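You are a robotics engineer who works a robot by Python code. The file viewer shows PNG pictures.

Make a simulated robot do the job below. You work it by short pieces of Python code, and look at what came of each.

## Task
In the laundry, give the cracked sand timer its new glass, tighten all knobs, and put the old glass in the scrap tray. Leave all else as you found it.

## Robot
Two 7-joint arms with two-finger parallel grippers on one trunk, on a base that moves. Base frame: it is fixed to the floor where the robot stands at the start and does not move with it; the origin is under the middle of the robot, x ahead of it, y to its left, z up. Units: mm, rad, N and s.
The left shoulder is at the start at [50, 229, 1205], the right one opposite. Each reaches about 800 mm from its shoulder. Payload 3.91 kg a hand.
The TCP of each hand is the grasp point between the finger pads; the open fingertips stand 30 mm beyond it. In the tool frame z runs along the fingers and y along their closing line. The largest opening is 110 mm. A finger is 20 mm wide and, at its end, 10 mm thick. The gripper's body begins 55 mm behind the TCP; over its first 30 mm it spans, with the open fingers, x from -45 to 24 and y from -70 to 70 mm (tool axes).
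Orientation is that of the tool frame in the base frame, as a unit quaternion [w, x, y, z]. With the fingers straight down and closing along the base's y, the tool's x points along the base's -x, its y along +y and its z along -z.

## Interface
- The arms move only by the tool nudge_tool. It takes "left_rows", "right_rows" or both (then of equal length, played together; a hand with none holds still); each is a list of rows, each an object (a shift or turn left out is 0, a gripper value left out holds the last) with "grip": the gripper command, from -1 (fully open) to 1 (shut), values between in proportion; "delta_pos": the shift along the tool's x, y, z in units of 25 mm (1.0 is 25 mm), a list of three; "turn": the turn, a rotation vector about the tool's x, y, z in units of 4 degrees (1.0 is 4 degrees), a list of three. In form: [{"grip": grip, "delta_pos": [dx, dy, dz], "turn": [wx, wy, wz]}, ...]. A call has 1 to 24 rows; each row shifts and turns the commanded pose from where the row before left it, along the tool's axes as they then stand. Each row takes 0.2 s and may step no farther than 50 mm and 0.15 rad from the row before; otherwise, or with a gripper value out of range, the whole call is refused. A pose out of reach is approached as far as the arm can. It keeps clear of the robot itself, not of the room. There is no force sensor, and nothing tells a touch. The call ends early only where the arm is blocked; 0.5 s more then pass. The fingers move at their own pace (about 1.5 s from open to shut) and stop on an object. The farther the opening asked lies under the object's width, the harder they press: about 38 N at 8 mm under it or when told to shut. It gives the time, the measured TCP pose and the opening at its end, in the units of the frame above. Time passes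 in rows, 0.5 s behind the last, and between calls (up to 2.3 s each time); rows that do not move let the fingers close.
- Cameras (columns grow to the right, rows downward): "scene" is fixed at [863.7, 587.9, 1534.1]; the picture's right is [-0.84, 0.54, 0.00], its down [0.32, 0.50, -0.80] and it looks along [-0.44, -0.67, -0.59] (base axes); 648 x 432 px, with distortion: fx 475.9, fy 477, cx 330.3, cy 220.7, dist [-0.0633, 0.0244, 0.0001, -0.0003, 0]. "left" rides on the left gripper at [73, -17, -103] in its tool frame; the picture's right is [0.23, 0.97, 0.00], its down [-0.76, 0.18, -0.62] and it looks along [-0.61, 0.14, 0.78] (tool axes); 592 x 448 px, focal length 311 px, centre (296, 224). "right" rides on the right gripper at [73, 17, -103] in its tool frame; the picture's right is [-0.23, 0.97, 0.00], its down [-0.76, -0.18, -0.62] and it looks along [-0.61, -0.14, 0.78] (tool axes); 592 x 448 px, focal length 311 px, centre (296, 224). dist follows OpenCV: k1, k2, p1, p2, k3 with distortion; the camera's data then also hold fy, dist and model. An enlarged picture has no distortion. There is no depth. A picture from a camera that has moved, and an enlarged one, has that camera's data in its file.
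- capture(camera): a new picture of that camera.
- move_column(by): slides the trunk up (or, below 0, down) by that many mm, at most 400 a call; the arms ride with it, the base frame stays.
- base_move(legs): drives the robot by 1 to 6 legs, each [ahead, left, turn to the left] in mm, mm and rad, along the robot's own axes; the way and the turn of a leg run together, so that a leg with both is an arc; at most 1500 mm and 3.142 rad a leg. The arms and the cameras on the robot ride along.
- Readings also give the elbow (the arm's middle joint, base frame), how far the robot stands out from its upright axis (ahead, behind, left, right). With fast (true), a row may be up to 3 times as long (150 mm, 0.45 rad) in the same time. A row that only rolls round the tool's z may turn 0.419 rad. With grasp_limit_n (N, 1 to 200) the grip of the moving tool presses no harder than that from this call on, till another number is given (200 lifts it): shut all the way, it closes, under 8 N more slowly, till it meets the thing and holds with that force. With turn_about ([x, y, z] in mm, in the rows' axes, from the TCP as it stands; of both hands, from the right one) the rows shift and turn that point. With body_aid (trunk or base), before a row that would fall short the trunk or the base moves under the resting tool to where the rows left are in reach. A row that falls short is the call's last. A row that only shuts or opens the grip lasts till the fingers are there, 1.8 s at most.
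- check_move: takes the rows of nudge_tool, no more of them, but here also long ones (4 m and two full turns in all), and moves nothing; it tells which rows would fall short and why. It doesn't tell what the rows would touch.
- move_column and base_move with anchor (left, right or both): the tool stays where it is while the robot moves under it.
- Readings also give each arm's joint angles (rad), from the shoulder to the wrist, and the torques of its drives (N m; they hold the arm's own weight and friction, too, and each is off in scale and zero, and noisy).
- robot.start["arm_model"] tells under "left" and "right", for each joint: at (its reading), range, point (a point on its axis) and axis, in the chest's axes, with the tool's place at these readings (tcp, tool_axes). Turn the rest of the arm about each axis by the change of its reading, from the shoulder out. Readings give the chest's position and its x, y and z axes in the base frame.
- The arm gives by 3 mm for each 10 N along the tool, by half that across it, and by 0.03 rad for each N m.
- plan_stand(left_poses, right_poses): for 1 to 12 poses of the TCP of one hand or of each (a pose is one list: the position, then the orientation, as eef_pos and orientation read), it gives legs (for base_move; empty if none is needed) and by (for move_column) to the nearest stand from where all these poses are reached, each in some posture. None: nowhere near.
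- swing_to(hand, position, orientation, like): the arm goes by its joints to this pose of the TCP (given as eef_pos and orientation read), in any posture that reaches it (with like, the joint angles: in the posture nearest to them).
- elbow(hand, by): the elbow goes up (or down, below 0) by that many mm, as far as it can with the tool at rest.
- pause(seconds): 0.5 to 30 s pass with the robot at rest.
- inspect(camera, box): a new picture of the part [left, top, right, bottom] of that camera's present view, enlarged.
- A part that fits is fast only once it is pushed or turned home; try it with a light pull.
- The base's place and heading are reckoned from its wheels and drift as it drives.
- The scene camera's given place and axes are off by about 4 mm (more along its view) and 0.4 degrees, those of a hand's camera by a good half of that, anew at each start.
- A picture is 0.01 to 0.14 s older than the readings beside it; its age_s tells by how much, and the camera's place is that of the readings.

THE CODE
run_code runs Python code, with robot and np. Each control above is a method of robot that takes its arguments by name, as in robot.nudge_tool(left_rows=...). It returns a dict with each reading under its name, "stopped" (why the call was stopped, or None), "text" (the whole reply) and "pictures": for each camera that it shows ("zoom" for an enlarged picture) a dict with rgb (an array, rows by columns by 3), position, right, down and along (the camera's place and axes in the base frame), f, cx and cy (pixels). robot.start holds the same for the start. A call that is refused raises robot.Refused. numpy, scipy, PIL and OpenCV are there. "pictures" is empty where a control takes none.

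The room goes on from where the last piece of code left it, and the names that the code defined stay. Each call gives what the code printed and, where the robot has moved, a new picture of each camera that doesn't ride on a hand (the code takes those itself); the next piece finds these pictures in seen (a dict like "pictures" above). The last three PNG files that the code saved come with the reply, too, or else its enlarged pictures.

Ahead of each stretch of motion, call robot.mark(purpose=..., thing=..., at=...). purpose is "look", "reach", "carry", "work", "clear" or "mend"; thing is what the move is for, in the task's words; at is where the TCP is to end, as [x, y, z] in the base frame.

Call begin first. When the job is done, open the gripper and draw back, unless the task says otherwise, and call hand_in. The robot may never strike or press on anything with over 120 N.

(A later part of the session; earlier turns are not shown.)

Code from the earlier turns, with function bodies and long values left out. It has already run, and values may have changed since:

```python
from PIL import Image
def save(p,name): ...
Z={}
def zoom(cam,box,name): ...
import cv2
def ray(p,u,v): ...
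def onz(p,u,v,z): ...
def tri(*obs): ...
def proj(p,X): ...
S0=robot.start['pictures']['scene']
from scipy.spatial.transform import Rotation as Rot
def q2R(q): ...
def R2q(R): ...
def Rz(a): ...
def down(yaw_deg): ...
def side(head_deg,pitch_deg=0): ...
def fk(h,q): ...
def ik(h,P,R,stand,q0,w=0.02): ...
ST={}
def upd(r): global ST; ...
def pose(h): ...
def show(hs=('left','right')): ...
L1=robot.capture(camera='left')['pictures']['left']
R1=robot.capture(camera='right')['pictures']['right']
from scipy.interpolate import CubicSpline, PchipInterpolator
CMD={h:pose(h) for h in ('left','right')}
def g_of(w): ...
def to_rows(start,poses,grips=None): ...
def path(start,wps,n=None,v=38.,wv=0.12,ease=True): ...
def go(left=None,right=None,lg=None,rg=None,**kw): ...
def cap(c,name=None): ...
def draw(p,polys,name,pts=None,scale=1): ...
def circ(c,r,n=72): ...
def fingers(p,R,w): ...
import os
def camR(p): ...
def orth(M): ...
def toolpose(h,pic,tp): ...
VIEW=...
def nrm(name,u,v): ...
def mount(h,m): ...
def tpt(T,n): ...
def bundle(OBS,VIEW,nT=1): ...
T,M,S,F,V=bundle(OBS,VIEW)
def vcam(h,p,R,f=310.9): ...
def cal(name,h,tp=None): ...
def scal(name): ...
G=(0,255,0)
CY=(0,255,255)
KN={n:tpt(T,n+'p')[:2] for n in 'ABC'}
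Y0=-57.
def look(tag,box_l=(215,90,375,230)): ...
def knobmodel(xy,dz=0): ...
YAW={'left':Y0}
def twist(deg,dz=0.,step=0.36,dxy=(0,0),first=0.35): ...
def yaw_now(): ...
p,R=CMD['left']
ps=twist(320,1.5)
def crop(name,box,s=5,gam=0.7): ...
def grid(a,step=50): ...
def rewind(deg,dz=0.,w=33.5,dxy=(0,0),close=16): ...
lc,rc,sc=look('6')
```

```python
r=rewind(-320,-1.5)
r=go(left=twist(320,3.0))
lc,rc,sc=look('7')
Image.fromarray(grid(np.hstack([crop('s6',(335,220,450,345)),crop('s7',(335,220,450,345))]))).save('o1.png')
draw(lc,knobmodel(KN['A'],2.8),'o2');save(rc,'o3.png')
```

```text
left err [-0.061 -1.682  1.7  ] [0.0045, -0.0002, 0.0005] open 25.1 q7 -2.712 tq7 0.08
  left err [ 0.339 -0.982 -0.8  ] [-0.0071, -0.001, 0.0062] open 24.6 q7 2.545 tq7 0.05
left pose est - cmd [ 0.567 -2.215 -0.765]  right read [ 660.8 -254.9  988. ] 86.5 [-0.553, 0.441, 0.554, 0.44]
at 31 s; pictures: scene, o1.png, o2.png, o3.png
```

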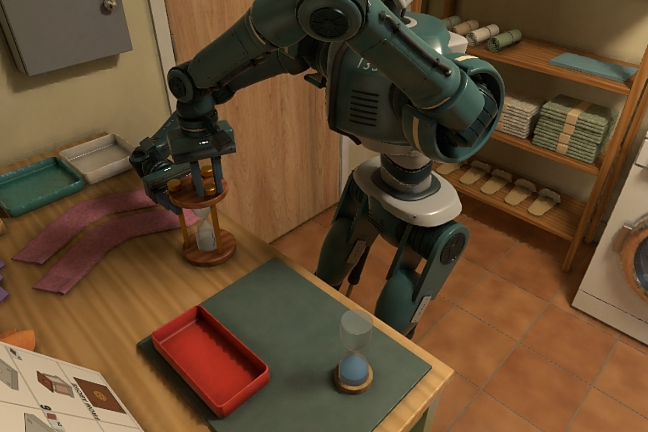

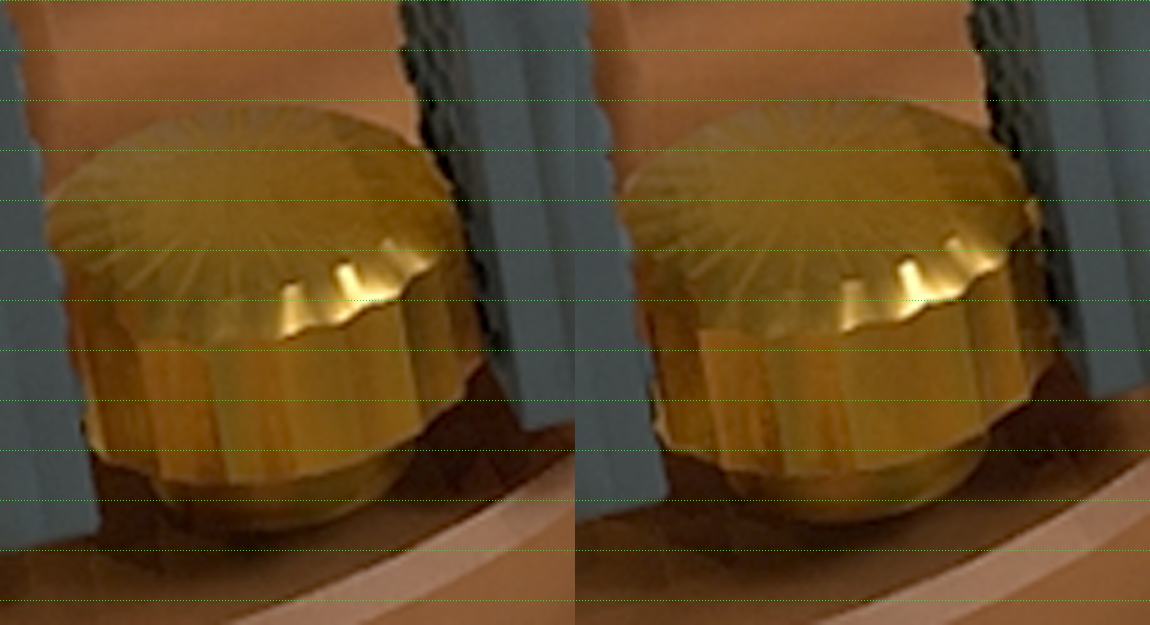

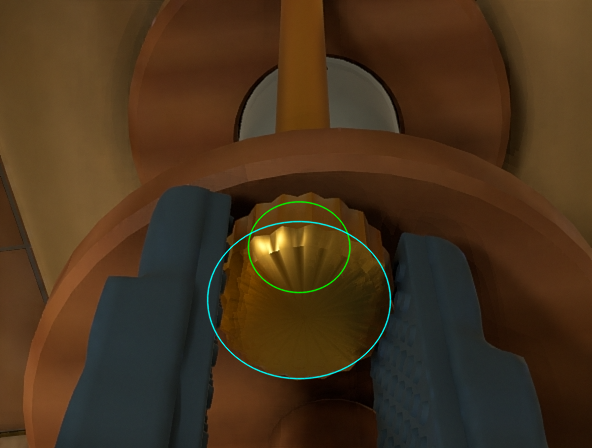

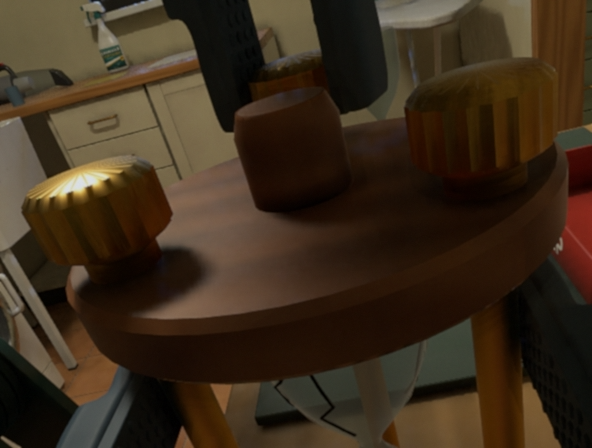

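```python
r=rewind(-320,-3.0)
r=go(left=twist(320,3.0))
lc,rc,sc=look('8')
Image.fromarray(grid(np.hstack([crop('s7',(335,220,450,345)),crop('s8',(335,220,450,345))]))).save('o1.png')
draw(lc,knobmodel(KN['A'],3.6),'o2');save(rc,'o3.png')
```

```text
left err [-0.061 -0.982  0.6  ] [-0.0027, -0.0008, 0.0005] open 24.9 q7 -2.712 tq7 0.08
  left err [-1.161 -0.782  1.1  ] [-0.0041, 0.0017, 0.009] open 24.9 q7 2.552 tq7 0.03
left pose est - cmd [-0.557 -1.198  1.657]  right read [ 660.8 -255.   987.9] 86.5 [-0.553, 0.441, 0.553, 0.44]
at 40 s; pictures: scene, o1.png, o2.png, o3.png
```

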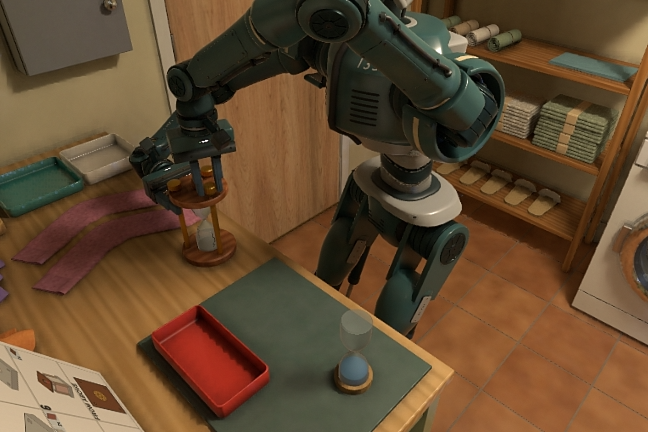

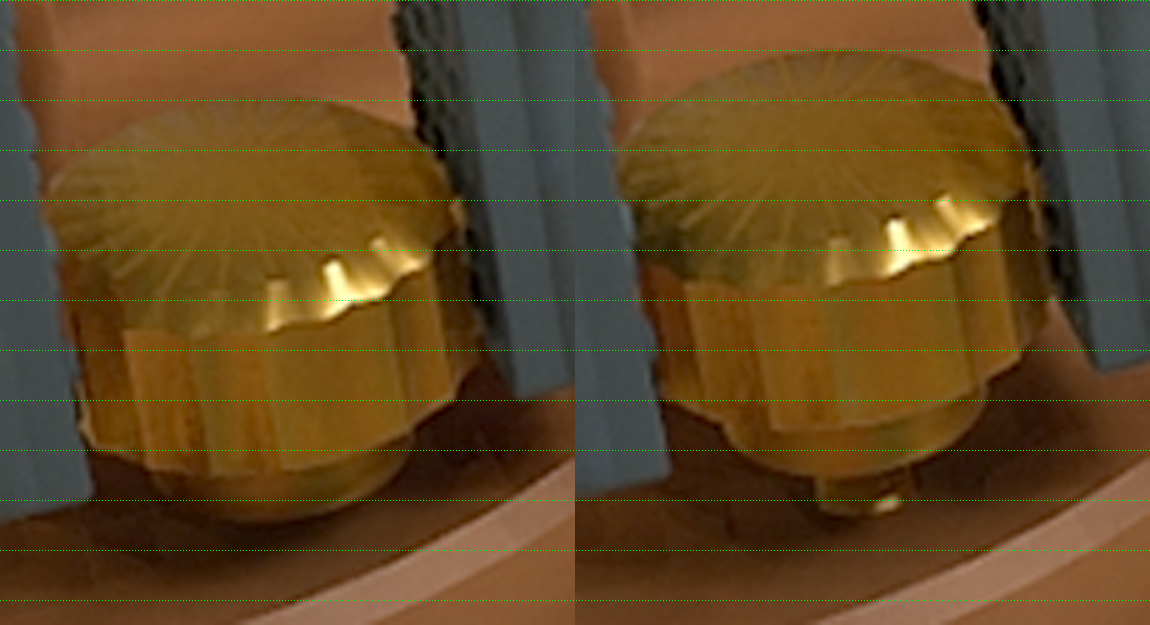

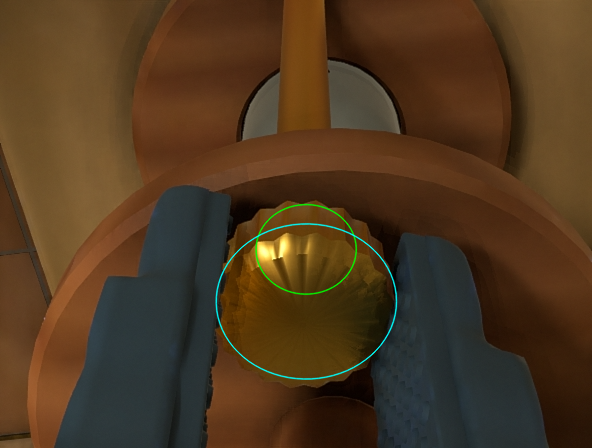

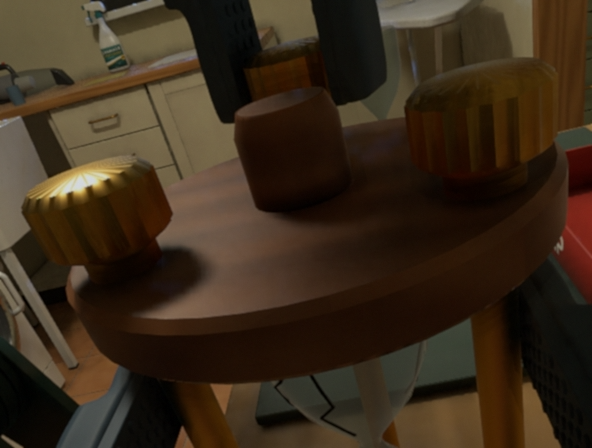

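```python
p,R=CMD['left']
robot.mark(purpose='carry',thing='first knob',at=(p+[0,0,28]).tolist())
r=go(left=[(p+[0,0,z],R) for z in (4,12,22,28)])
lc,rc,sc=look('9')
save(lc,'o1.png');save(rc,'o2.png');save(sc,'o3.png')
```

```text
left err [ 0.439 -0.182  1.5  ] [-0.0056, 0.0003, 0.0018] open 24.9 q7 2.529 tq7 -0.02
left pose est - cmd [ 0.974 -1.303  1.337]  right read [ 660.8 -255.1  987.9] 86.5 [-0.553, 0.44, 0.554, 0.44]
at 41 s; pictures: scene, o1.png, o2.png, o3.png
```

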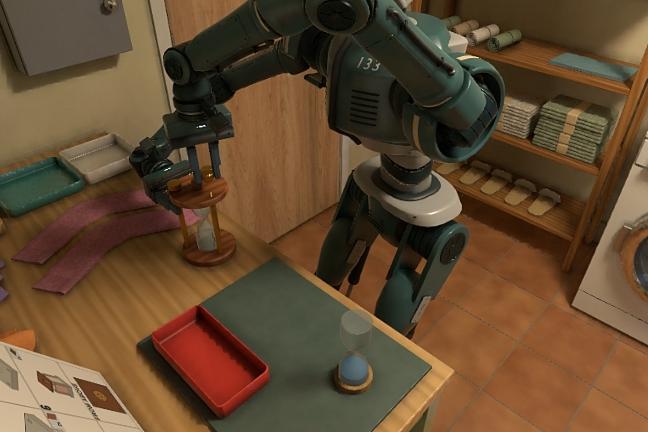

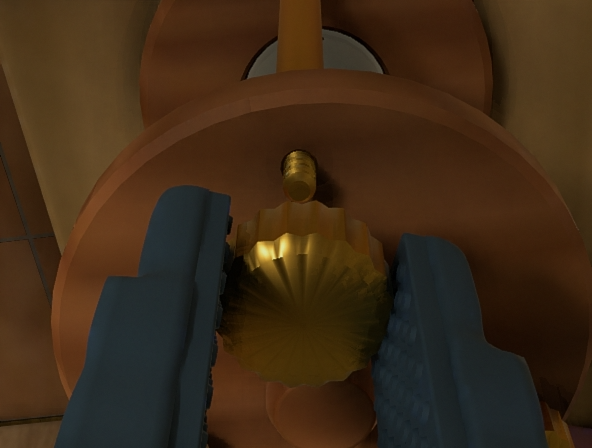

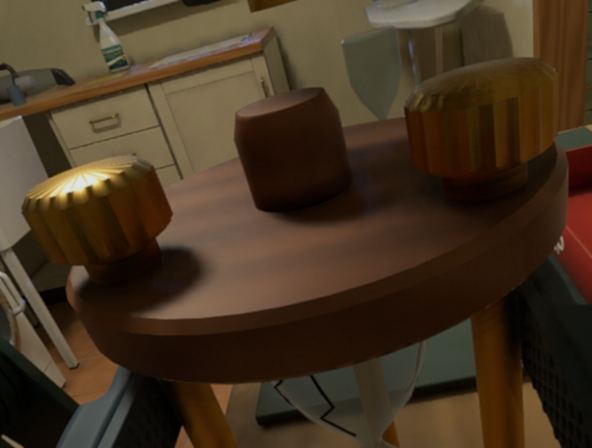

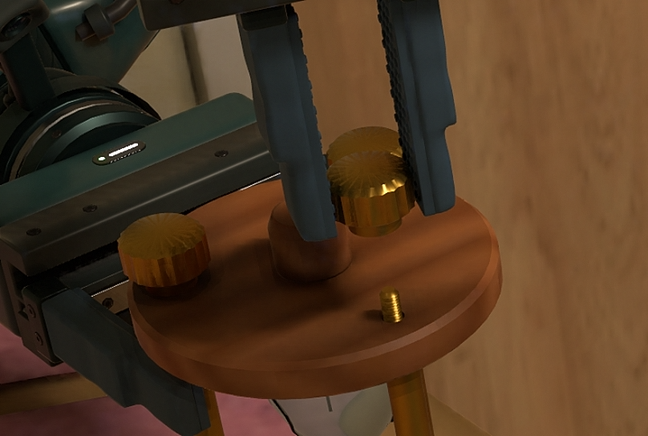

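```python
def calv(pic,v):
    h,(p,R)=VIEW[v];p=p+V[v][:3];R=Rot.from_rotvec(V[v][3:]).as_matrix()@R
    c=vcam(h,p,R);q=dict(pic);q.update(position=c['position'],right=c['right'],down=c['down'],along=c['along']);return q
L1c=calv(L1,'l1');R1c=calv(R1,'r1');L2c=calv(Z['L2'],'l2');R2c=calv(Z['R2'],'r2');Sc=scal(S0)
def cr(pic,u,v,h=14,s=10):
    a=pic['rgb'][v-h:v+h,u-h:u+h];a=cv2.resize(a,None,fx=s,fy=s,interpolation=cv2.INTER_CUBIC);a=(255*(a/255.)**0.7).astype(np.uint8)
    a[h*s,::4]=(0,255,0);a[::4,h*s]=(0,255,0);return a
Image.fromarray(np.hstack([cr(L1,262,153),cr(Z['L2'],479,155),cr(Z['R2'],526,131),cr(R1,470,28)])).save('o1.png')
zoom('scene',[245,240,305,280],'s_mc')
print(tri((L1c,262,153),(L2c,479,155),(R2c,526,129),(scal('s_tray'),86,161)))
print(tri((R1c,470,28),(Sc,274.5,258)))
print('base bottom', onz(scal('s_base'),330,375,860),onz(scal('s_base'),330,375,862))
```

```text
s_mc (436, 648, 3) {'position': array([ 863.7,  587.9, 1534.1]), 'right': array([-0.839,  0.544,  0.   ]), 'down': array([ 0.324,  0.499, -0.804]), 'along': array([-0.437, -0.674, -0.595]), 'f': 5123.6, 'cx': 920.5, 'cy': -205.1, 'age_s': 0.089}
(array([856.913, -42.561, 866.938]), [4.7, 4.6, 0.9, 1.1])
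(array([ 548.326, -117.129,  865.44 ]), [0.2, 0.2])
base bottom [ 681.694 -173.182  860.   ] [ 682.245 -170.919  862.   ]
at 41 s; pictures: o1.png, s_mc.png
```

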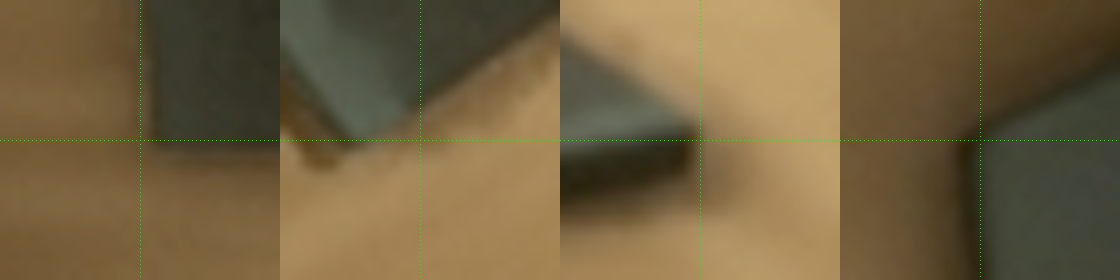

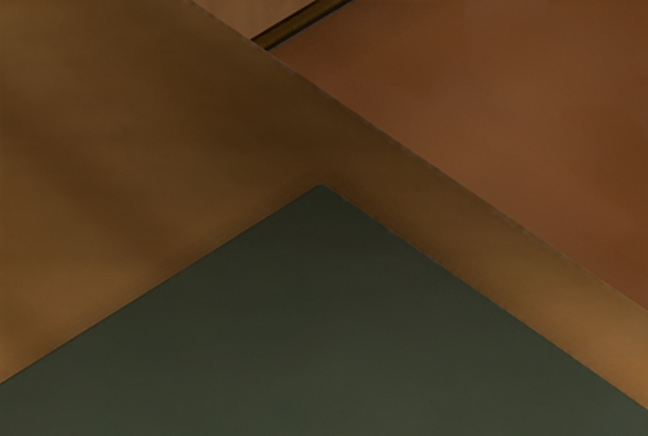

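```python
print(tri((L1c,263.3,154.5),(L2c,472.8,155.3),(R2c,525.3,129.5),(scal('s_tray'),86.5,161.5)))
print(tri((R1c,469,27.5),(scal('s_mc'),321.5,184.5)))
print(np.linalg.norm(onz(scal('s_base'),330,375,861)[:2]-T[:2]),np.linalg.norm(onz(scal('s_base'),330,375,863)[:2]-T[:2]))
s9=scal('s9');l9=Z['l9c']
print('stud top',tri((s9,389.5,294.5),(l9,299.5,185)),'stud foot',tri((s9,393,316),(l9,299.5,164)))
print('tray',[onz(scal('s_tray'),*a,905) for a in [(292,35),(519,235),(355,371),(132,130)]])
print('new',onz(scal('s_new'),329,93,1005))
p,R=pose('left');print(l9['tp'][0])
draw(s9,[(circ(l9['tp'][0]-[0,0,34],8),G),(circ(np.r_[KN['A'],1022.6],3.6),G)],'o1',scale=2)
```

```text
(array([857.056, -43.722, 865.398]), [1.3, 0.7, 0.8, 1.3])
(array([ 547.083, -118.795,  866.615]), [0.1, 0.1])
57.58971684704759 59.83840071597508
stud top (array([ 644.228, -179.444, 1030.491]), [0.2, 0.2]) stud foot (array([ 644.273, -178.963, 1022.78 ]), [0.1, 0.1])
tray [array([740.731, -32.186, 905.   ]), array([694.814, 149.266, 905.   ]), array([787.792, 174.571, 905.   ]), array([832.387, -12.617, 905.   ])]
new [ 579.072  217.622 1005.   ]
[ 645.235 -179.521 1091.037]
at 41 s; pictures: o1.png
```

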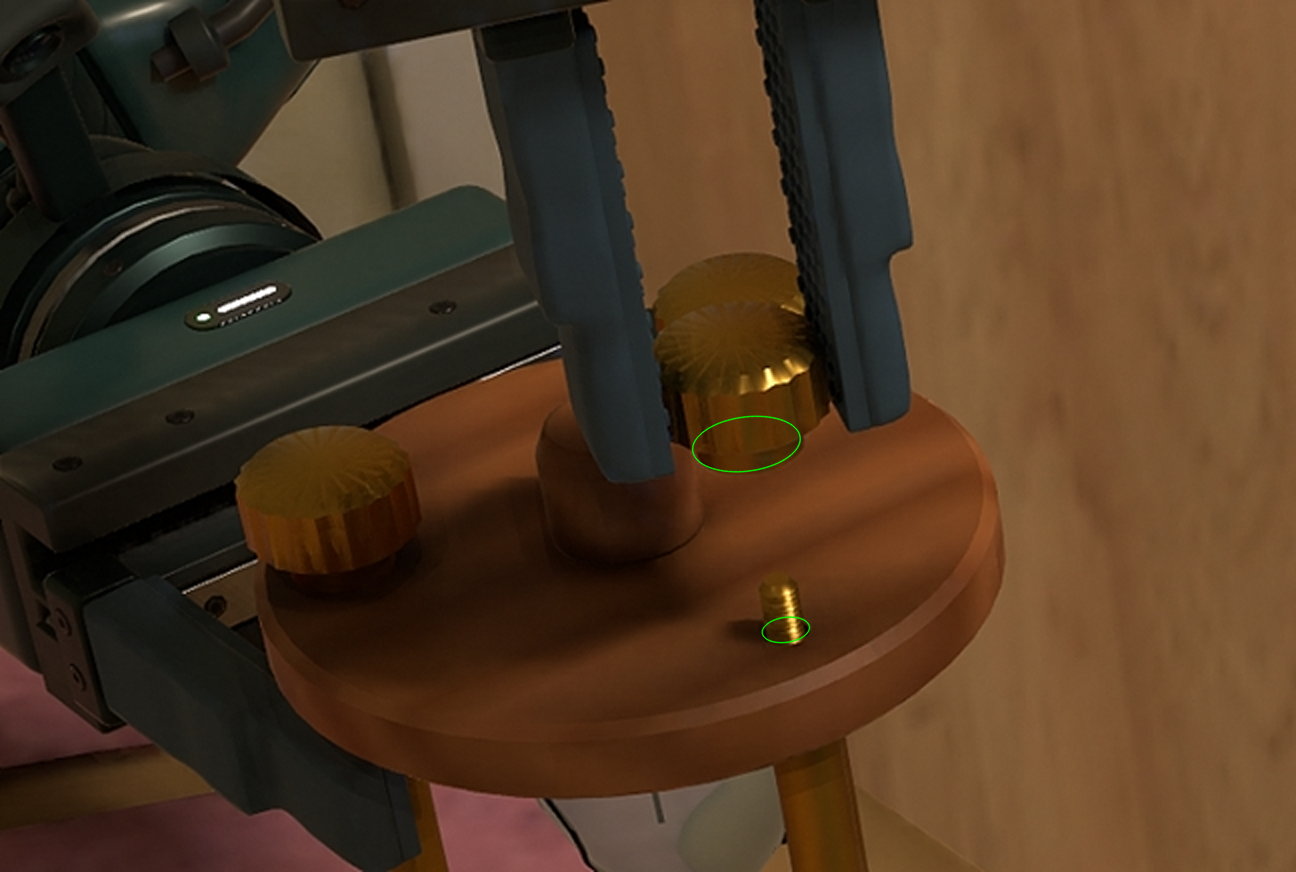

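```python
def vpath(wps,v=36.,wv=0.36,y0=None,slow_end=0,slow_start=0,start=None):
    """vertical left tool: waypoints (x,y,z,yaw_deg); smooth"""
    p0=CMD['left'][0] if start is None else start
    P=np.array([np.r_[p0,YAW['left'] if y0 is None else y0]]+[np.array(w,float) for w in wps])
    seg=np.array([max(np.linalg.norm(P[i+1,:3]-P[i,:3])/v,abs(np.radians(P[i+1,3]-P[i,3]))/wv,1e-3) for i in range(len(P)-1)])
    if slow_end: seg[-1]=max(seg[-1],slow_end)
    if slow_start: seg[0]=max(seg[0],slow_start)
    s=np.r_[0,np.cumsum(seg)];f=PchipInterpolator(s,P) if len(P)>2 else (lambda t:P[0]+np.outer(t,P[1]-P[0])/s[-1])
    n=max(2,int(np.ceil(s[-1]))+1)
    while True:
        w=np.ones(n)
        if n>=3: w[0]=.55;w[-1]=.45
        t=np.cumsum(w)/w.sum()*s[-1];Q=np.array(f(t));Q[-1]=P[-1];D=np.diff(np.vstack([P[0],Q]),axis=0)
        if np.linalg.norm(D[:,:3],axis=1).max()<49 and np.abs(np.radians(D[:,3])).max()<0.41: break
        n+=1
    return Q
def handpts(p,R,w):
    pts=[]
    for s in (-1,1):
        for x in (-10,10):
            for z,t in ((30,10),(0,10),(-5,17),(-30,19),(-55,20)):
                pts+=[[x,s*(w/2),z],[x,s*(w/2+t),z]]
    for x in np.linspace(-45,24,4):
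        for y in np.linspace(-70,70,8):
            for z in (-55,-85,-115): pts.append([x,y,z])
    for dx in (-20,25):
        for dy in (-25,25):
            for dz in (-20,22): pts.append([73+dx,-17+dy,-103+dz])
    return np.array(pts,float)@R.T+p
def dcyl(P,c,r,ztop):
    a=np.maximum(np.linalg.norm(P[:,:2]-c,axis=1)-r,0);b=np.maximum(P[:,2]-ztop,0);return np.hypot(a,b).min()
NEW=np.array([579.,217.6])
def clear(Q,w=30):
    o=[]
    for q in Q:
        P=handpts(q[:3],down(q[3]),w);o.append((dcyl(P,T[:2],58,1042),dcyl(P,NEW,24,1008)))
    return np.round(np.array(o).T)
def vgo(Q,lg=None,**kw):
    assert len(Q)<=24
    r=go(left=[(q[:3].copy(),down(q[3])) for q in Q],lg=lg,**kw);YAW['left']=Q[-1][3];return r
YAW['left']=Y0+320
print(yaw_now())
SPOT={'A':np.array([662.,-35]),'B':np.array([617.,-40]),'C':np.array([572.,-45])}
Q=vpath([(655,-95,1085,225),(662,-37,990,185),(662,-35,915,180),(662,-35,898.3,180)],slow_end=2.2)
print(Q);print(clear(Q))
print(robot.check_move(left_rows=to_rows(CMD['left'],[(q[:3],down(q[3])) for q in Q]))['text'])
```

```text
-97.00000000000003
[[ 647.182 -155.844 1089.416  253.672]
 [ 651.904 -119.45  1087.607  237.59 ]
 [ 655.445  -91.404 1084.147  222.889]
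 [ 658.474  -66.933 1063.835  207.567]
 [ 660.934  -46.76  1028.231  193.563]
 [ 661.998  -37.083  991.334  185.162]
 [ 662.     -35.667  951.848  181.792]
 [ 662.     -35.018  918.015  180.051]
 [ 662.     -35.     905.983  180.   ]
 [ 662.     -35.     899.139  180.   ]
 [ 662.     -35.     898.3    180.   ]]
[[ 17.  29.  50.  70.  58.  56.  59.  60.  60.  60.  60.]
 [298. 276. 258. 227. 197. 172. 164. 163. 163. 163. 163.]]
every row is in reach
at 41 s; pictures: scene
```

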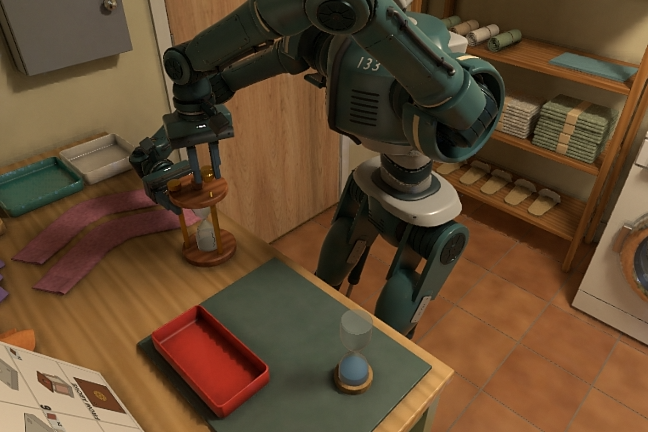

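```python
robot.mark(purpose='carry',thing='first knob',at=Q[-1,:3].tolist())
r=vgo(Q)
show(['left'])
def lookm(tag,xy,z=875,half=35):
    r=robot.inspect(camera='left',box=[215,90,375,230]);Z['l'+tag]=r['pictures']['zoom']
    u,v=proj(Sc,np.r_[xy,z])[0]
    r=robot.inspect(camera='scene',box=[int(u-half*1.5),int(v-half),int(u+half*1.5),int(v+half)]);Z['s'+tag]=r['pictures']['zoom']
    lc=cal('l'+tag,'left');print('left pose est',lc['tp'][0],'- cmd',lc['tp'][0]-CMD['left'][0])
    return lc,scal('s'+tag)
lc,sc=lookm('10',SPOT['A'])
tp=lc['tp'][0]
draw(sc,[(circ(np.r_[tp[:2],866],8),G)],'o1');save(lc,'o2.png')
```

```text
Traceback (most recent call last):
  File "code28", line 3, in <module>
    r=vgo(Q)
  File "code27", line 41, in vgo
    r=go(left=[(q[:3].copy(),down(q[3])) for q in Q],lg=lg,**kw);YAW['left']=Q[-1][3];return r
  File "code10", line 10, in go
    r=upd(robot.nudge_tool(**args,**kw))
          ~~~~~~~~~~~~~~~~^^^^^^^^^^^^^
Refused: row 1 steps farther than a row can; nothing moved
at 41 s; pictures: scene
```

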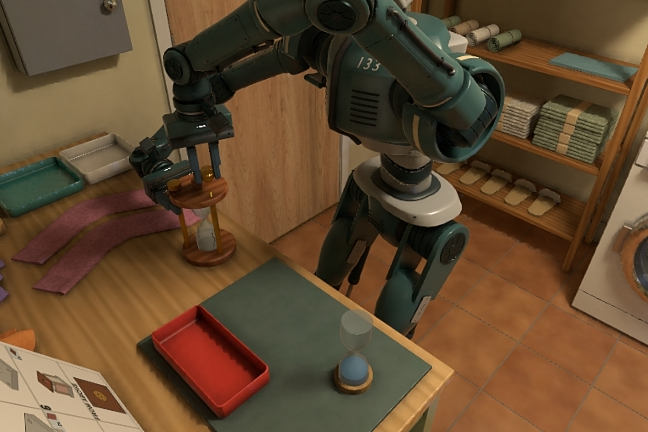

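```python
def vpath(wps,v=36.,wv=0.145,y0=None,slow_end=0,slow_start=0,start=None):
    p0=CMD['left'][0] if start is None else start
    P=np.array([np.r_[p0,YAW['left'] if y0 is None else y0]]+[np.array(w,float) for w in wps])
    seg=np.array([max(np.linalg.norm(P[i+1,:3]-P[i,:3])/v,abs(np.radians(P[i+1,3]-P[i,3]))/wv,1e-3) for i in range(len(P)-1)])
    if slow_end: seg[-1]=max(seg[-1],slow_end)
    if slow_start: seg[0]=max(seg[0],slow_start)
    s=np.r_[0,np.cumsum(seg)]
    fp=PchipInterpolator(s,P[:,:3]) if len(P)>2 else (lambda t:P[0,:3]+np.outer(t,P[1,:3]-P[0,:3])/s[-1])
    n=max(2,int(np.ceil(s[-1]))+1)
    while True:
        w=np.ones(n)
        if n>=3: w[0]=.6;w[-1]=.6
        t=np.cumsum(w)/w.sum()*s[-1];Q=np.c_[fp(t),np.interp(t,s,P[:,3])];Q[-1]=P[-1];D=np.diff(np.vstack([P[0],Q]),axis=0)
        if np.linalg.norm(D[:,:3],axis=1).max()<49 and np.abs(np.radians(D[:,3])).max()<0.149: break
        n+=1
    return Q
SPOT={'A':np.array([668.,-33]),'B':np.array([618.,-38]),'C':np.array([568.,-43])}
Q=vpath([(657,-95,1082,225),(667,-36,985,180),(668,-33,913,150),(668,-33,898.3,150)],slow_end=2.2)
print(Q);cl=clear(Q);print(cl);assert cl[0,2:].min()>20
robot.mark(purpose='carry',thing='first knob',at=Q[-1,:3].tolist())
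r=vgo(Q)
show(['left'])
def lookm(tag,xy,z=875,half=35):
    r=robot.inspect(camera='left',box=[215,90,375,230]);Z['l'+tag]=r['pictures']['zoom']
    u,v=proj(Sc,np.r_[xy,z])[0]
    r=robot.inspect(camera='scene',box=[int(u-half*1.5),int(v-half),int(u+half*1.5),int(v+half)]);Z['s'+tag]=r['pictures']['zoom']
    lc=cal('l'+tag,'left');print('left pose est',lc['tp'][0],'- cmd',lc['tp'][0]-CMD['left'][0])
    return lc,scal('s'+tag)
lc,sc=lookm('10',SPOT['A'])
tp=lc['tp'][0]
draw(sc,[(circ(np.r_[tp[:2],866],8),G)],'o1');save(lc,'o2.png')
```

```text
[[ 646.118 -165.791 1089.55   258.138]
 [ 649.092 -145.992 1088.678  250.034]
 [ 651.886 -127.594 1087.108  241.931]
 [ 654.468 -110.899 1084.937  233.827]
 [ 656.804  -96.205 1082.26   225.724]
 [ 659.049  -82.418 1075.468  217.62 ]
 [ 661.335  -68.462 1061.005  209.517]
 [ 663.473  -55.576 1041.464  201.413]
 [ 665.274  -45.011 1019.479  193.31 ]
 [ 666.548  -38.022  997.681  185.206]
 [ 667.157  -35.506  978.017  177.102]
 [ 667.549  -34.31   955.957  168.999]
 [ 667.839  -33.457  933.966  160.895]
 [ 667.989  -33.032  916.877  152.792]
 [ 668.     -33.     907.121  150.   ]
 [ 668.     -33.     900.292  150.   ]
 [ 668.     -33.     898.3    150.   ]]
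[[ 18.  17.  23.  34.  46.  57.  68.  61.  53.  56.  59.  59.  58.  58.
   59.  59.  59.]
 [305. 290. 279. 272. 262. 245. 227. 211. 193. 175. 165. 160. 160. 162.
  164. 164. 164.]]
  left err [-1.4 -0.7  3.9] [0.0009, -0.0044, 0.0016] open 24.9 q7 0.707 tq7 -0.03
left t 44.5 [666.6 -33.7 902.2] z [0.004, 0.001, -1.0] x [0.867, -0.499, 0.003] open 24.9 
   q [ 1.768  0.433 -2.201  1.749 -1.473  1.005  0.707] tq [11.04 -0.36  4.48 -0.96  0.06 -0.3  -0.03]
left pose est [666.802 -33.987 901.592] - cmd [-1.198 -0.987  3.292]
at 45 s; pictures: scene, o1.png, o2.png
```

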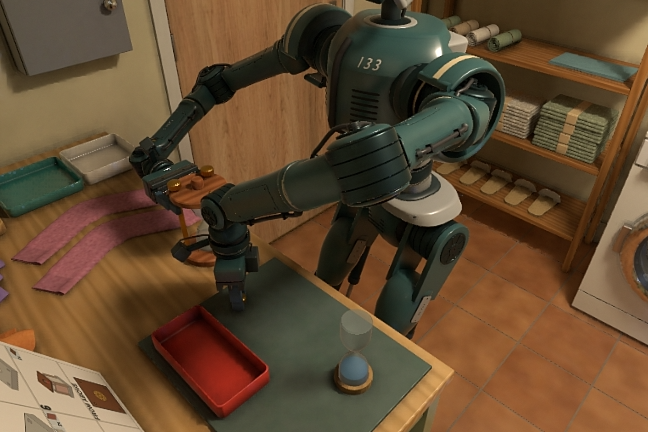

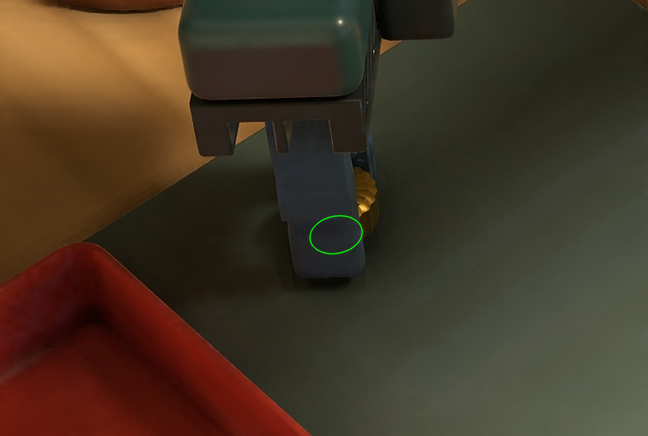

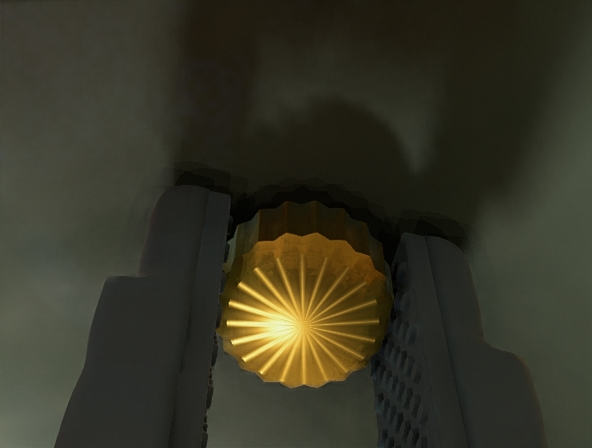

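```python
ZM=867.7
PUT={'A':(CMD['left'][0].copy(),lc['tp'][0].copy())}
offL=np.array([-0.3,-1.0,1.0])
robot.mark(purpose='clear',thing='first knob',at=(CMD['left'][0]+[0,0,2]).tolist())
p,R=CMD['left']
r=go(left=[(p+[0,0,1.5],R)],lg=35)
Y0=-40.
t=np.r_[KN['B'],1056.2]-offL
Q=vpath([(668,-33,935,140),(672,-70,1050,95),(686,-165,1100,35),(t[0],t[1],1092,-20),(t[0],t[1],1076,-33),(t[0],t[1],t[2],Y0)],slow_end=2)
print(len(Q));print(Q);cl=clear(Q,35);print(cl)
```

```text
left err [-1.1 -0.2  1.4] [0.0009, -0.0044, -0.0003] open 35.1 q7 0.709 tq7 0.06
26
[[ 668.     -33.     917.299  145.247]
 [ 668.022  -33.217  943.227  137.326]
 [ 668.32   -36.154  967.646  129.405]
 [ 668.909  -41.857  991.267  121.483]
 [ 669.712  -49.475 1012.974  113.562]
 [ 670.653  -58.157 1031.647  105.641]
 [ 671.655  -67.051 1046.172   97.72 ]
 [ 672.759  -76.069 1056.651   89.798]
 [ 674.262  -87.052 1066.446   81.877]
 [ 676.084  -99.622 1075.564   73.956]
 [ 678.117 -113.196 1083.688   66.035]
 [ 680.249 -127.193 1090.507   58.113]
 [ 682.37  -141.031 1095.707   50.192]
 [ 684.368 -154.128 1098.973   42.271]
 [ 686.136 -165.917 1099.999   34.35 ]
 [ 687.935 -178.047 1099.828   26.428]
 [ 689.889 -191.202 1099.349   18.507]
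 [ 691.835 -204.287 1098.542   10.586]
 [ 693.609 -216.204 1097.389    2.665]
 [ 695.046 -225.857 1095.87    -5.257]
 [ 695.984 -232.149 1093.965  -13.178]
 [ 696.265 -234.035 1091.496  -21.099]
 [ 696.265 -234.035 1081.695  -29.02 ]
 [ 696.265 -234.035 1071.099  -34.661]
 [ 696.265 -234.035 1061.189  -37.998]
 [ 696.265 -234.035 1055.2    -40.   ]]
[[ 60.  64.  68.  60.  63.  73.  84.  78.  70.  56.  43.  32.  27.  27.
   28.  28.  27.  27.  25.  24.  22.  19.  10.   0.   0.   0.]
 [167. 174. 186. 203. 220. 235. 244. 248. 255. 264. 276. 288. 302. 316.
  329. 343. 360. 371. 380. 388. 394. 397. 398. 395. 388. 383.]]
at 45 s; pictures: scene
```

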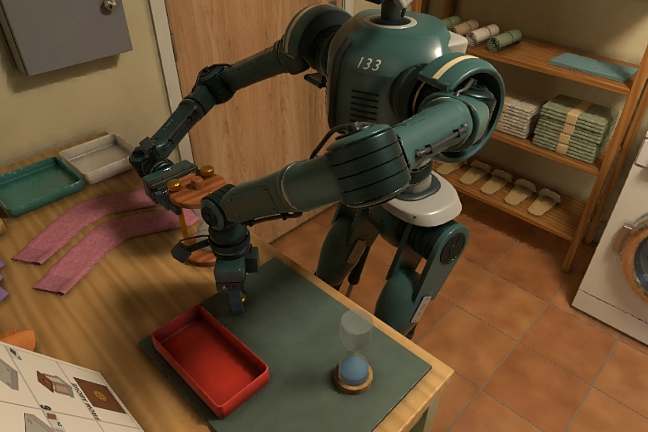

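```python
Q=vpath([(668,-33,935,140),(672,-70,1050,95),(686,-165,1098,35),(t[0],t[1],1090,-20),(t[0],t[1],1078,-32)])
print(len(Q));cl=clear(Q,35);print(cl[0])
robot.mark(purpose='reach',thing='second knob',at=t.tolist())
r=vgo(Q,lg=35)
lc,rc,sc=look('11',box_l=(215,70,375,210))
draw(lc,knobmodel(KN['B']),'o1')
u,v=proj(Sc,np.r_[SPOT['A'],875])[0];zoom('scene',[int(u-45),int(v-30),int(u+45),int(v+30)],'skA')
draw(scal('skA'),[(circ(np.r_[PUT['A'][1][:2],ZM],8),G),(circ(np.r_[PUT['A'][1][:2],ZM+16.7],13.2),CY)],'o2');os.remove('skA.png')
```

```text
23
[60. 65. 68. 60. 64. 76. 83. 76. 66. 52. 38. 28. 25. 26. 26. 26. 25. 24.
 22. 21. 18. 12.  6.]
  left err [1.135 1.435 1.6  ] [-0.0006, -0.0019, 0.0011] open 35.1 q7 -2.463 tq7 -0.02
left pose est - cmd [0.734 1.089 0.681]  right read [ 660.8 -255.2  987.9] 86.5 [-0.553, 0.44, 0.555, 0.439]
skA (436, 648, 3) {'position': array([ 863.7,  587.9, 1534.1]), 'right': array([-0.839,  0.544,  0.   ]), 'down': array([ 0.324,  0.499, -0.804]), 'along': array([-0.437, -0.674, -0.595]), 'f': 3387.0, 'cx': 984.7, 'cy': -355.3, 'age_s': 0.098}
at 50 s; pictures: scene, o1.png, o2.png
```

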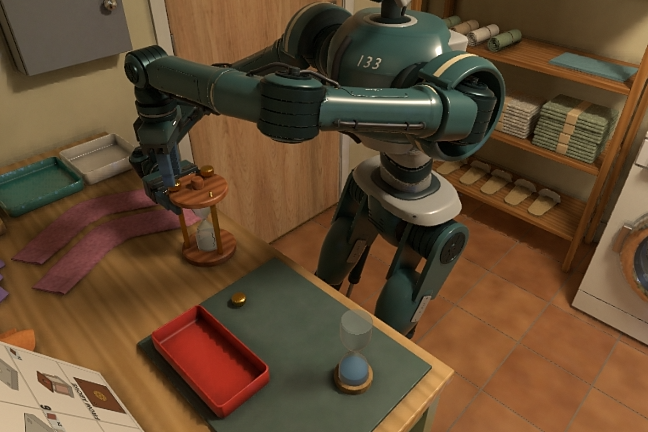

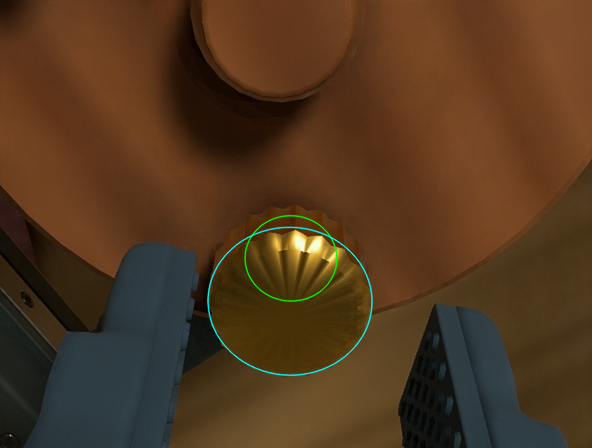

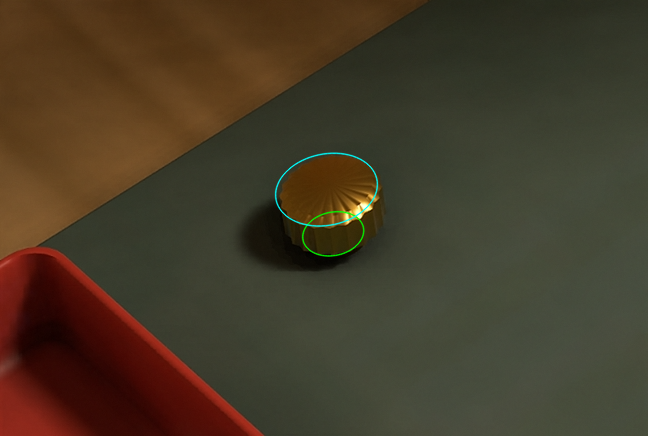

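```python
off=np.array([0.6,0.8,0.7])
t=np.r_[KN['B'],1056.2]-off
r=vgo(vpath([(t[0],t[1],t[2],Y0)],v=9))
lc,rc,sc=look('12')
print('tool - knob',lc['tp'][0]-np.r_[KN['B'],1056.2])
draw(lc,knobmodel(KN['B']),'o1');save(rc,'o2.png')
```

```text
left err [-0.665 -0.165  1.7  ] [0.0, 0.0, -0.0023] open 35.1 q7 -2.588 tq7 -0.01
left pose est - cmd [-0.701 -0.691  1.884]  right read [ 660.8 -255.2  987.9] 86.5 [-0.553, 0.44, 0.554, 0.44]
tool - knob [-1.301 -1.491  1.184]
at 51 s; pictures: scene, o1.png, o2.png
```

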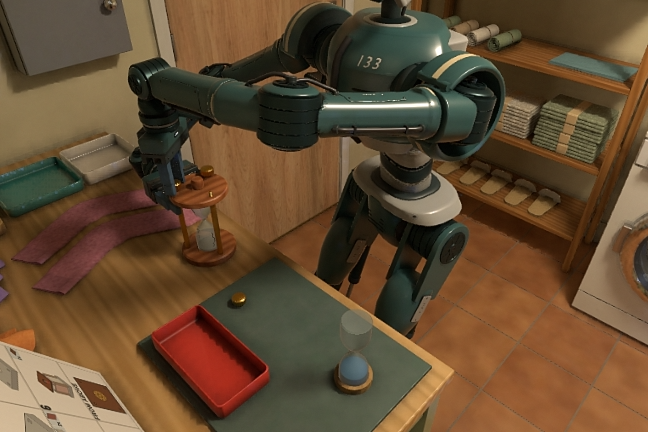

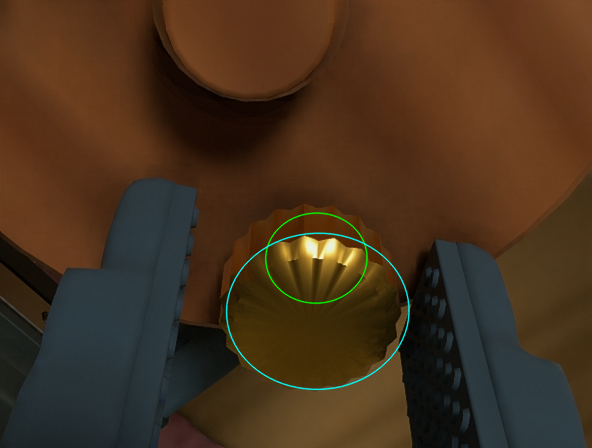

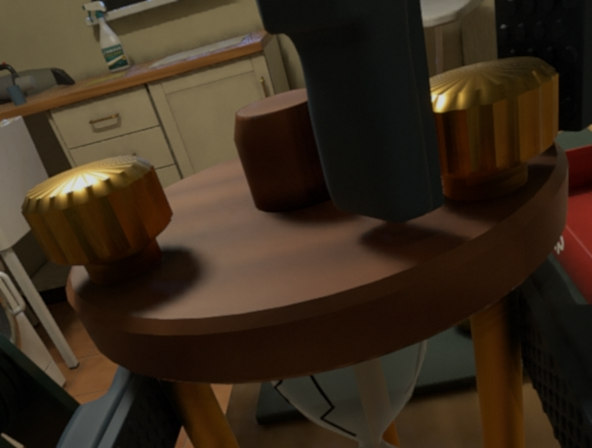

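```python
SW=303.
robot.mark(purpose='work',thing='unscrew second knob',at=np.r_[KN['B'],1059].tolist())
p,R=CMD['left'];p2=p+[0.7,0.8,-0.9]
r=go(left=[(p2,R),(p2,R)],lg=16)
r=go(left=twist(SW,1.0));look('13')
r=rewind(-SW,-0.2)
r=go(left=twist(SW,1.2));lc,rc,sc=look('14')
YAW['left']=Y0+SW
Image.fromarray(grid(np.hstack([crop(n,(395,30,592,215),2) for n in ('r12','r13','r14')]),20)).save('o1.png')
Image.fromarray(grid(np.hstack([crop(n,(105,190,225,310),3) for n in ('s9','s13','s14')]),20)).save('o2.png')
draw(lc,knobmodel(lc['tp'][0][:2],1.7),'o3')
```

```text
left err [-0.765 -0.365  1.7  ] [0.0019, -0.0007, -0.0023] open 25.5 q7 -2.594 tq7 0.04
  left err [ 0.435 -0.565  1.9  ] [-0.0013, 0.0015, 0.0062] open 24.8 q7 2.519 tq7 0.03
left pose est - cmd [ 0.083 -0.71   1.273]  right read [ 660.8 -255.1  987.9] 86.5 [-0.554, 0.439, 0.555, 0.438]
  left err [ 0.135 -0.365  1.9  ] [0.0012, -0.0026, -0.0042] open 24.6 q7 -2.597 tq7 0.06
  left err [0.935 0.035 0.8  ] [-0.0015, -0.0013, 0.0018] open 24.6 q7 2.531 tq7 0.07
left pose est - cmd [ 0.853 -0.283  1.183]  right read [ 660.9 -255.3  987.9] 86.5 [-0.554, 0.44, 0.554, 0.439]
at 63 s; pictures: scene, o1.png, o2.png, o3.png
```

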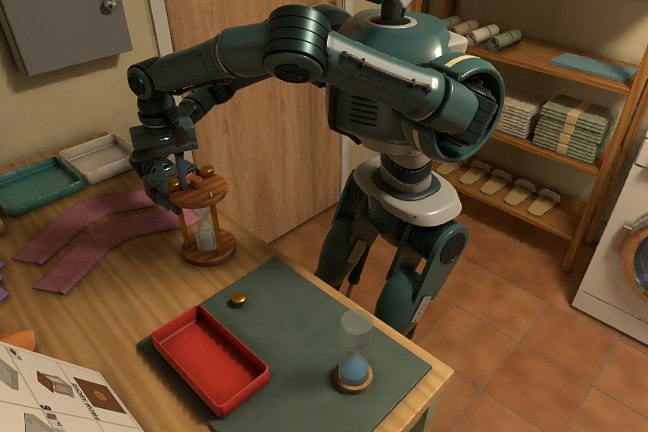

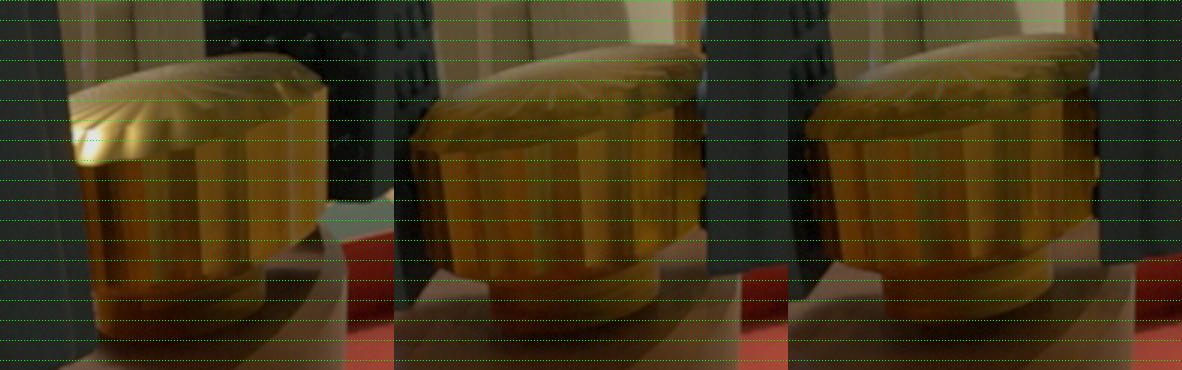

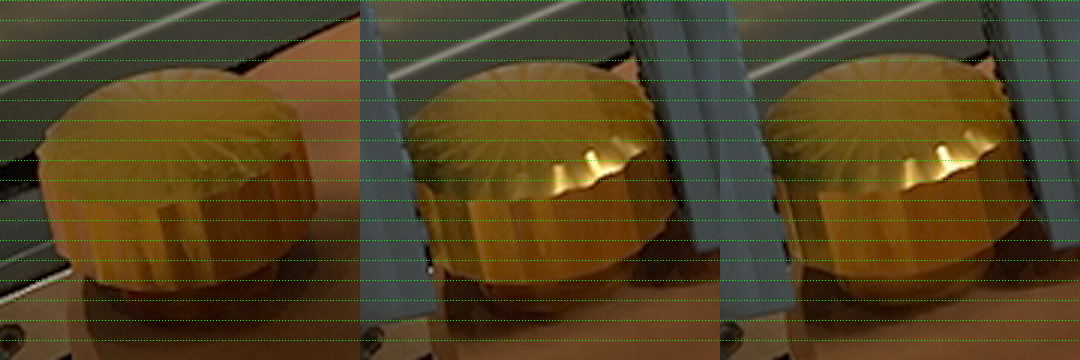

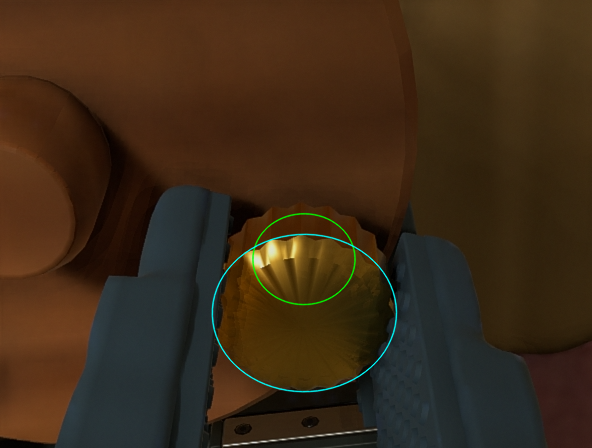

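```python
r=rewind(-SW,-0.5)
r=go(left=twist(SW,1.0));look('15')
r=rewind(-SW,-0.3)
r=go(left=twist(SW,3.2));lc,rc,sc=look('16')
Image.fromarray(grid(np.hstack([crop(n,(395,10,592,215),2) for n in ('r14','r15','r16')]),20)).save('o1.png')
draw(lc,[(circ(lc['tp'][0]-[0,0,33.5-16.7],13.2),CY)],'o3')
```

```text
left err [ 0.735 -0.365  1.5  ] [-0.0012, 0.0026, -0.0042] open 25.1 q7 -2.601 tq7 0.09
  left err [ 0.535 -0.665  1.9  ] [0.0017, 0.0041, 0.0005] open 24.8 q7 2.524 tq7 0.06
left pose est - cmd [ 0.966 -1.317  1.921]  right read [ 661.5 -255.9  988.1] 86.5 [-0.553, 0.44, 0.554, 0.44]
  left err [ 0.635 -0.965  2.4  ] [-0.0012, 0.0026, -0.0023] open 24.8 q7 -2.597 tq7 0.01
  left err [0.735 0.535 4.5  ] [-0.0002, -0.0028, -0.0038] open 24.8 q7 2.525 tq7 0.07
left pose est - cmd [ 0.152 -0.721  4.566]  right read [ 661.7 -255.8  988.2] 86.5 [-0.553, 0.44, 0.554, 0.44]
at 80 s; pictures: scene, o1.png, o3.png
```

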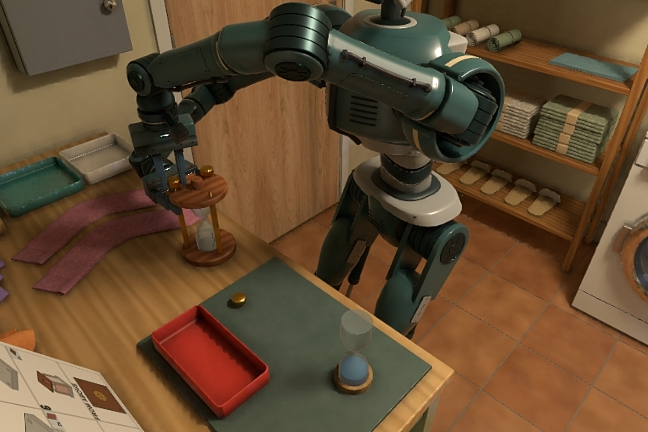

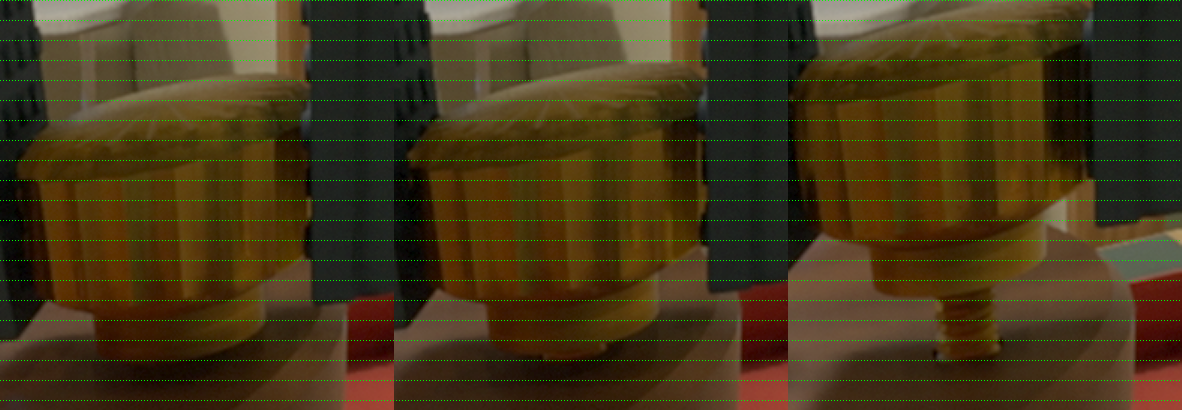

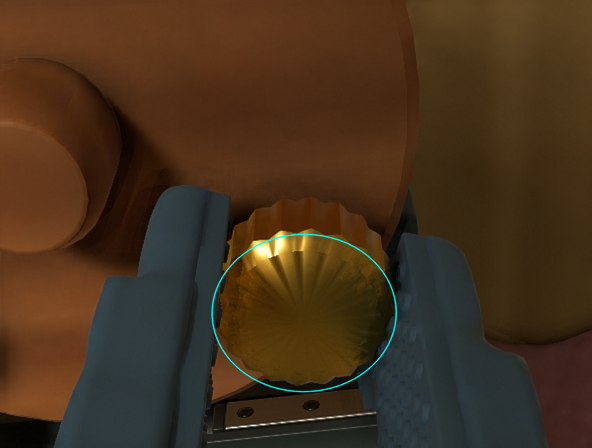

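```python
YAW['left']=Y0+SW
p=CMD['left'][0];s=SPOT['B']
Q=vpath([(p[0],p[1],1080,258),(675,-170,1096,235),(635,-85,1075,205),(s[0]+1,s[1]-3,985,175),(s[0],s[1],913,150),(s[0],s[1],898.5,150)],slow_end=2.2,slow_start=2)
cl=clear(Q);print(len(Q),cl)
robot.mark(purpose='carry',thing='second knob',at=Q[-1,:3].tolist())
r=vgo(Q)
show(['left'])
lc,sc=lookm('17',s)
save(sc,'o1.png');save(lc,'o2.png')
```

```text
19 [[  0.   4.  12.  19.  23.  23.  21.  32.  50.  65.  67.  56.  53.  55.
   58.  63.  65.  65.  65.]
 [365. 368. 369. 355. 336. 321. 297. 271. 248. 228. 206. 183. 165. 156.
  152. 152. 152. 152. 152.]]
  left err [1.3 0.2 3.7] [0.0024, 0.0014, -0.0022] open 24.8 q7 0.885 tq7 -0.03
left t 84.2 [619.3 -37.8 902.2] z [-0.001, 0.002, -1.0] x [0.865, -0.502, -0.002] open 24.8 
   q [ 1.792  0.457 -2.22   1.936 -1.571  0.991  0.885] tq [10.11 -0.54  4.53 -0.77 -0.1  -0.25 -0.03]
left pose est [619.01  -37.696 902.476] - cmd [1.01  0.304 3.976]
at 84 s; pictures: scene, o1.png, o2.png
```

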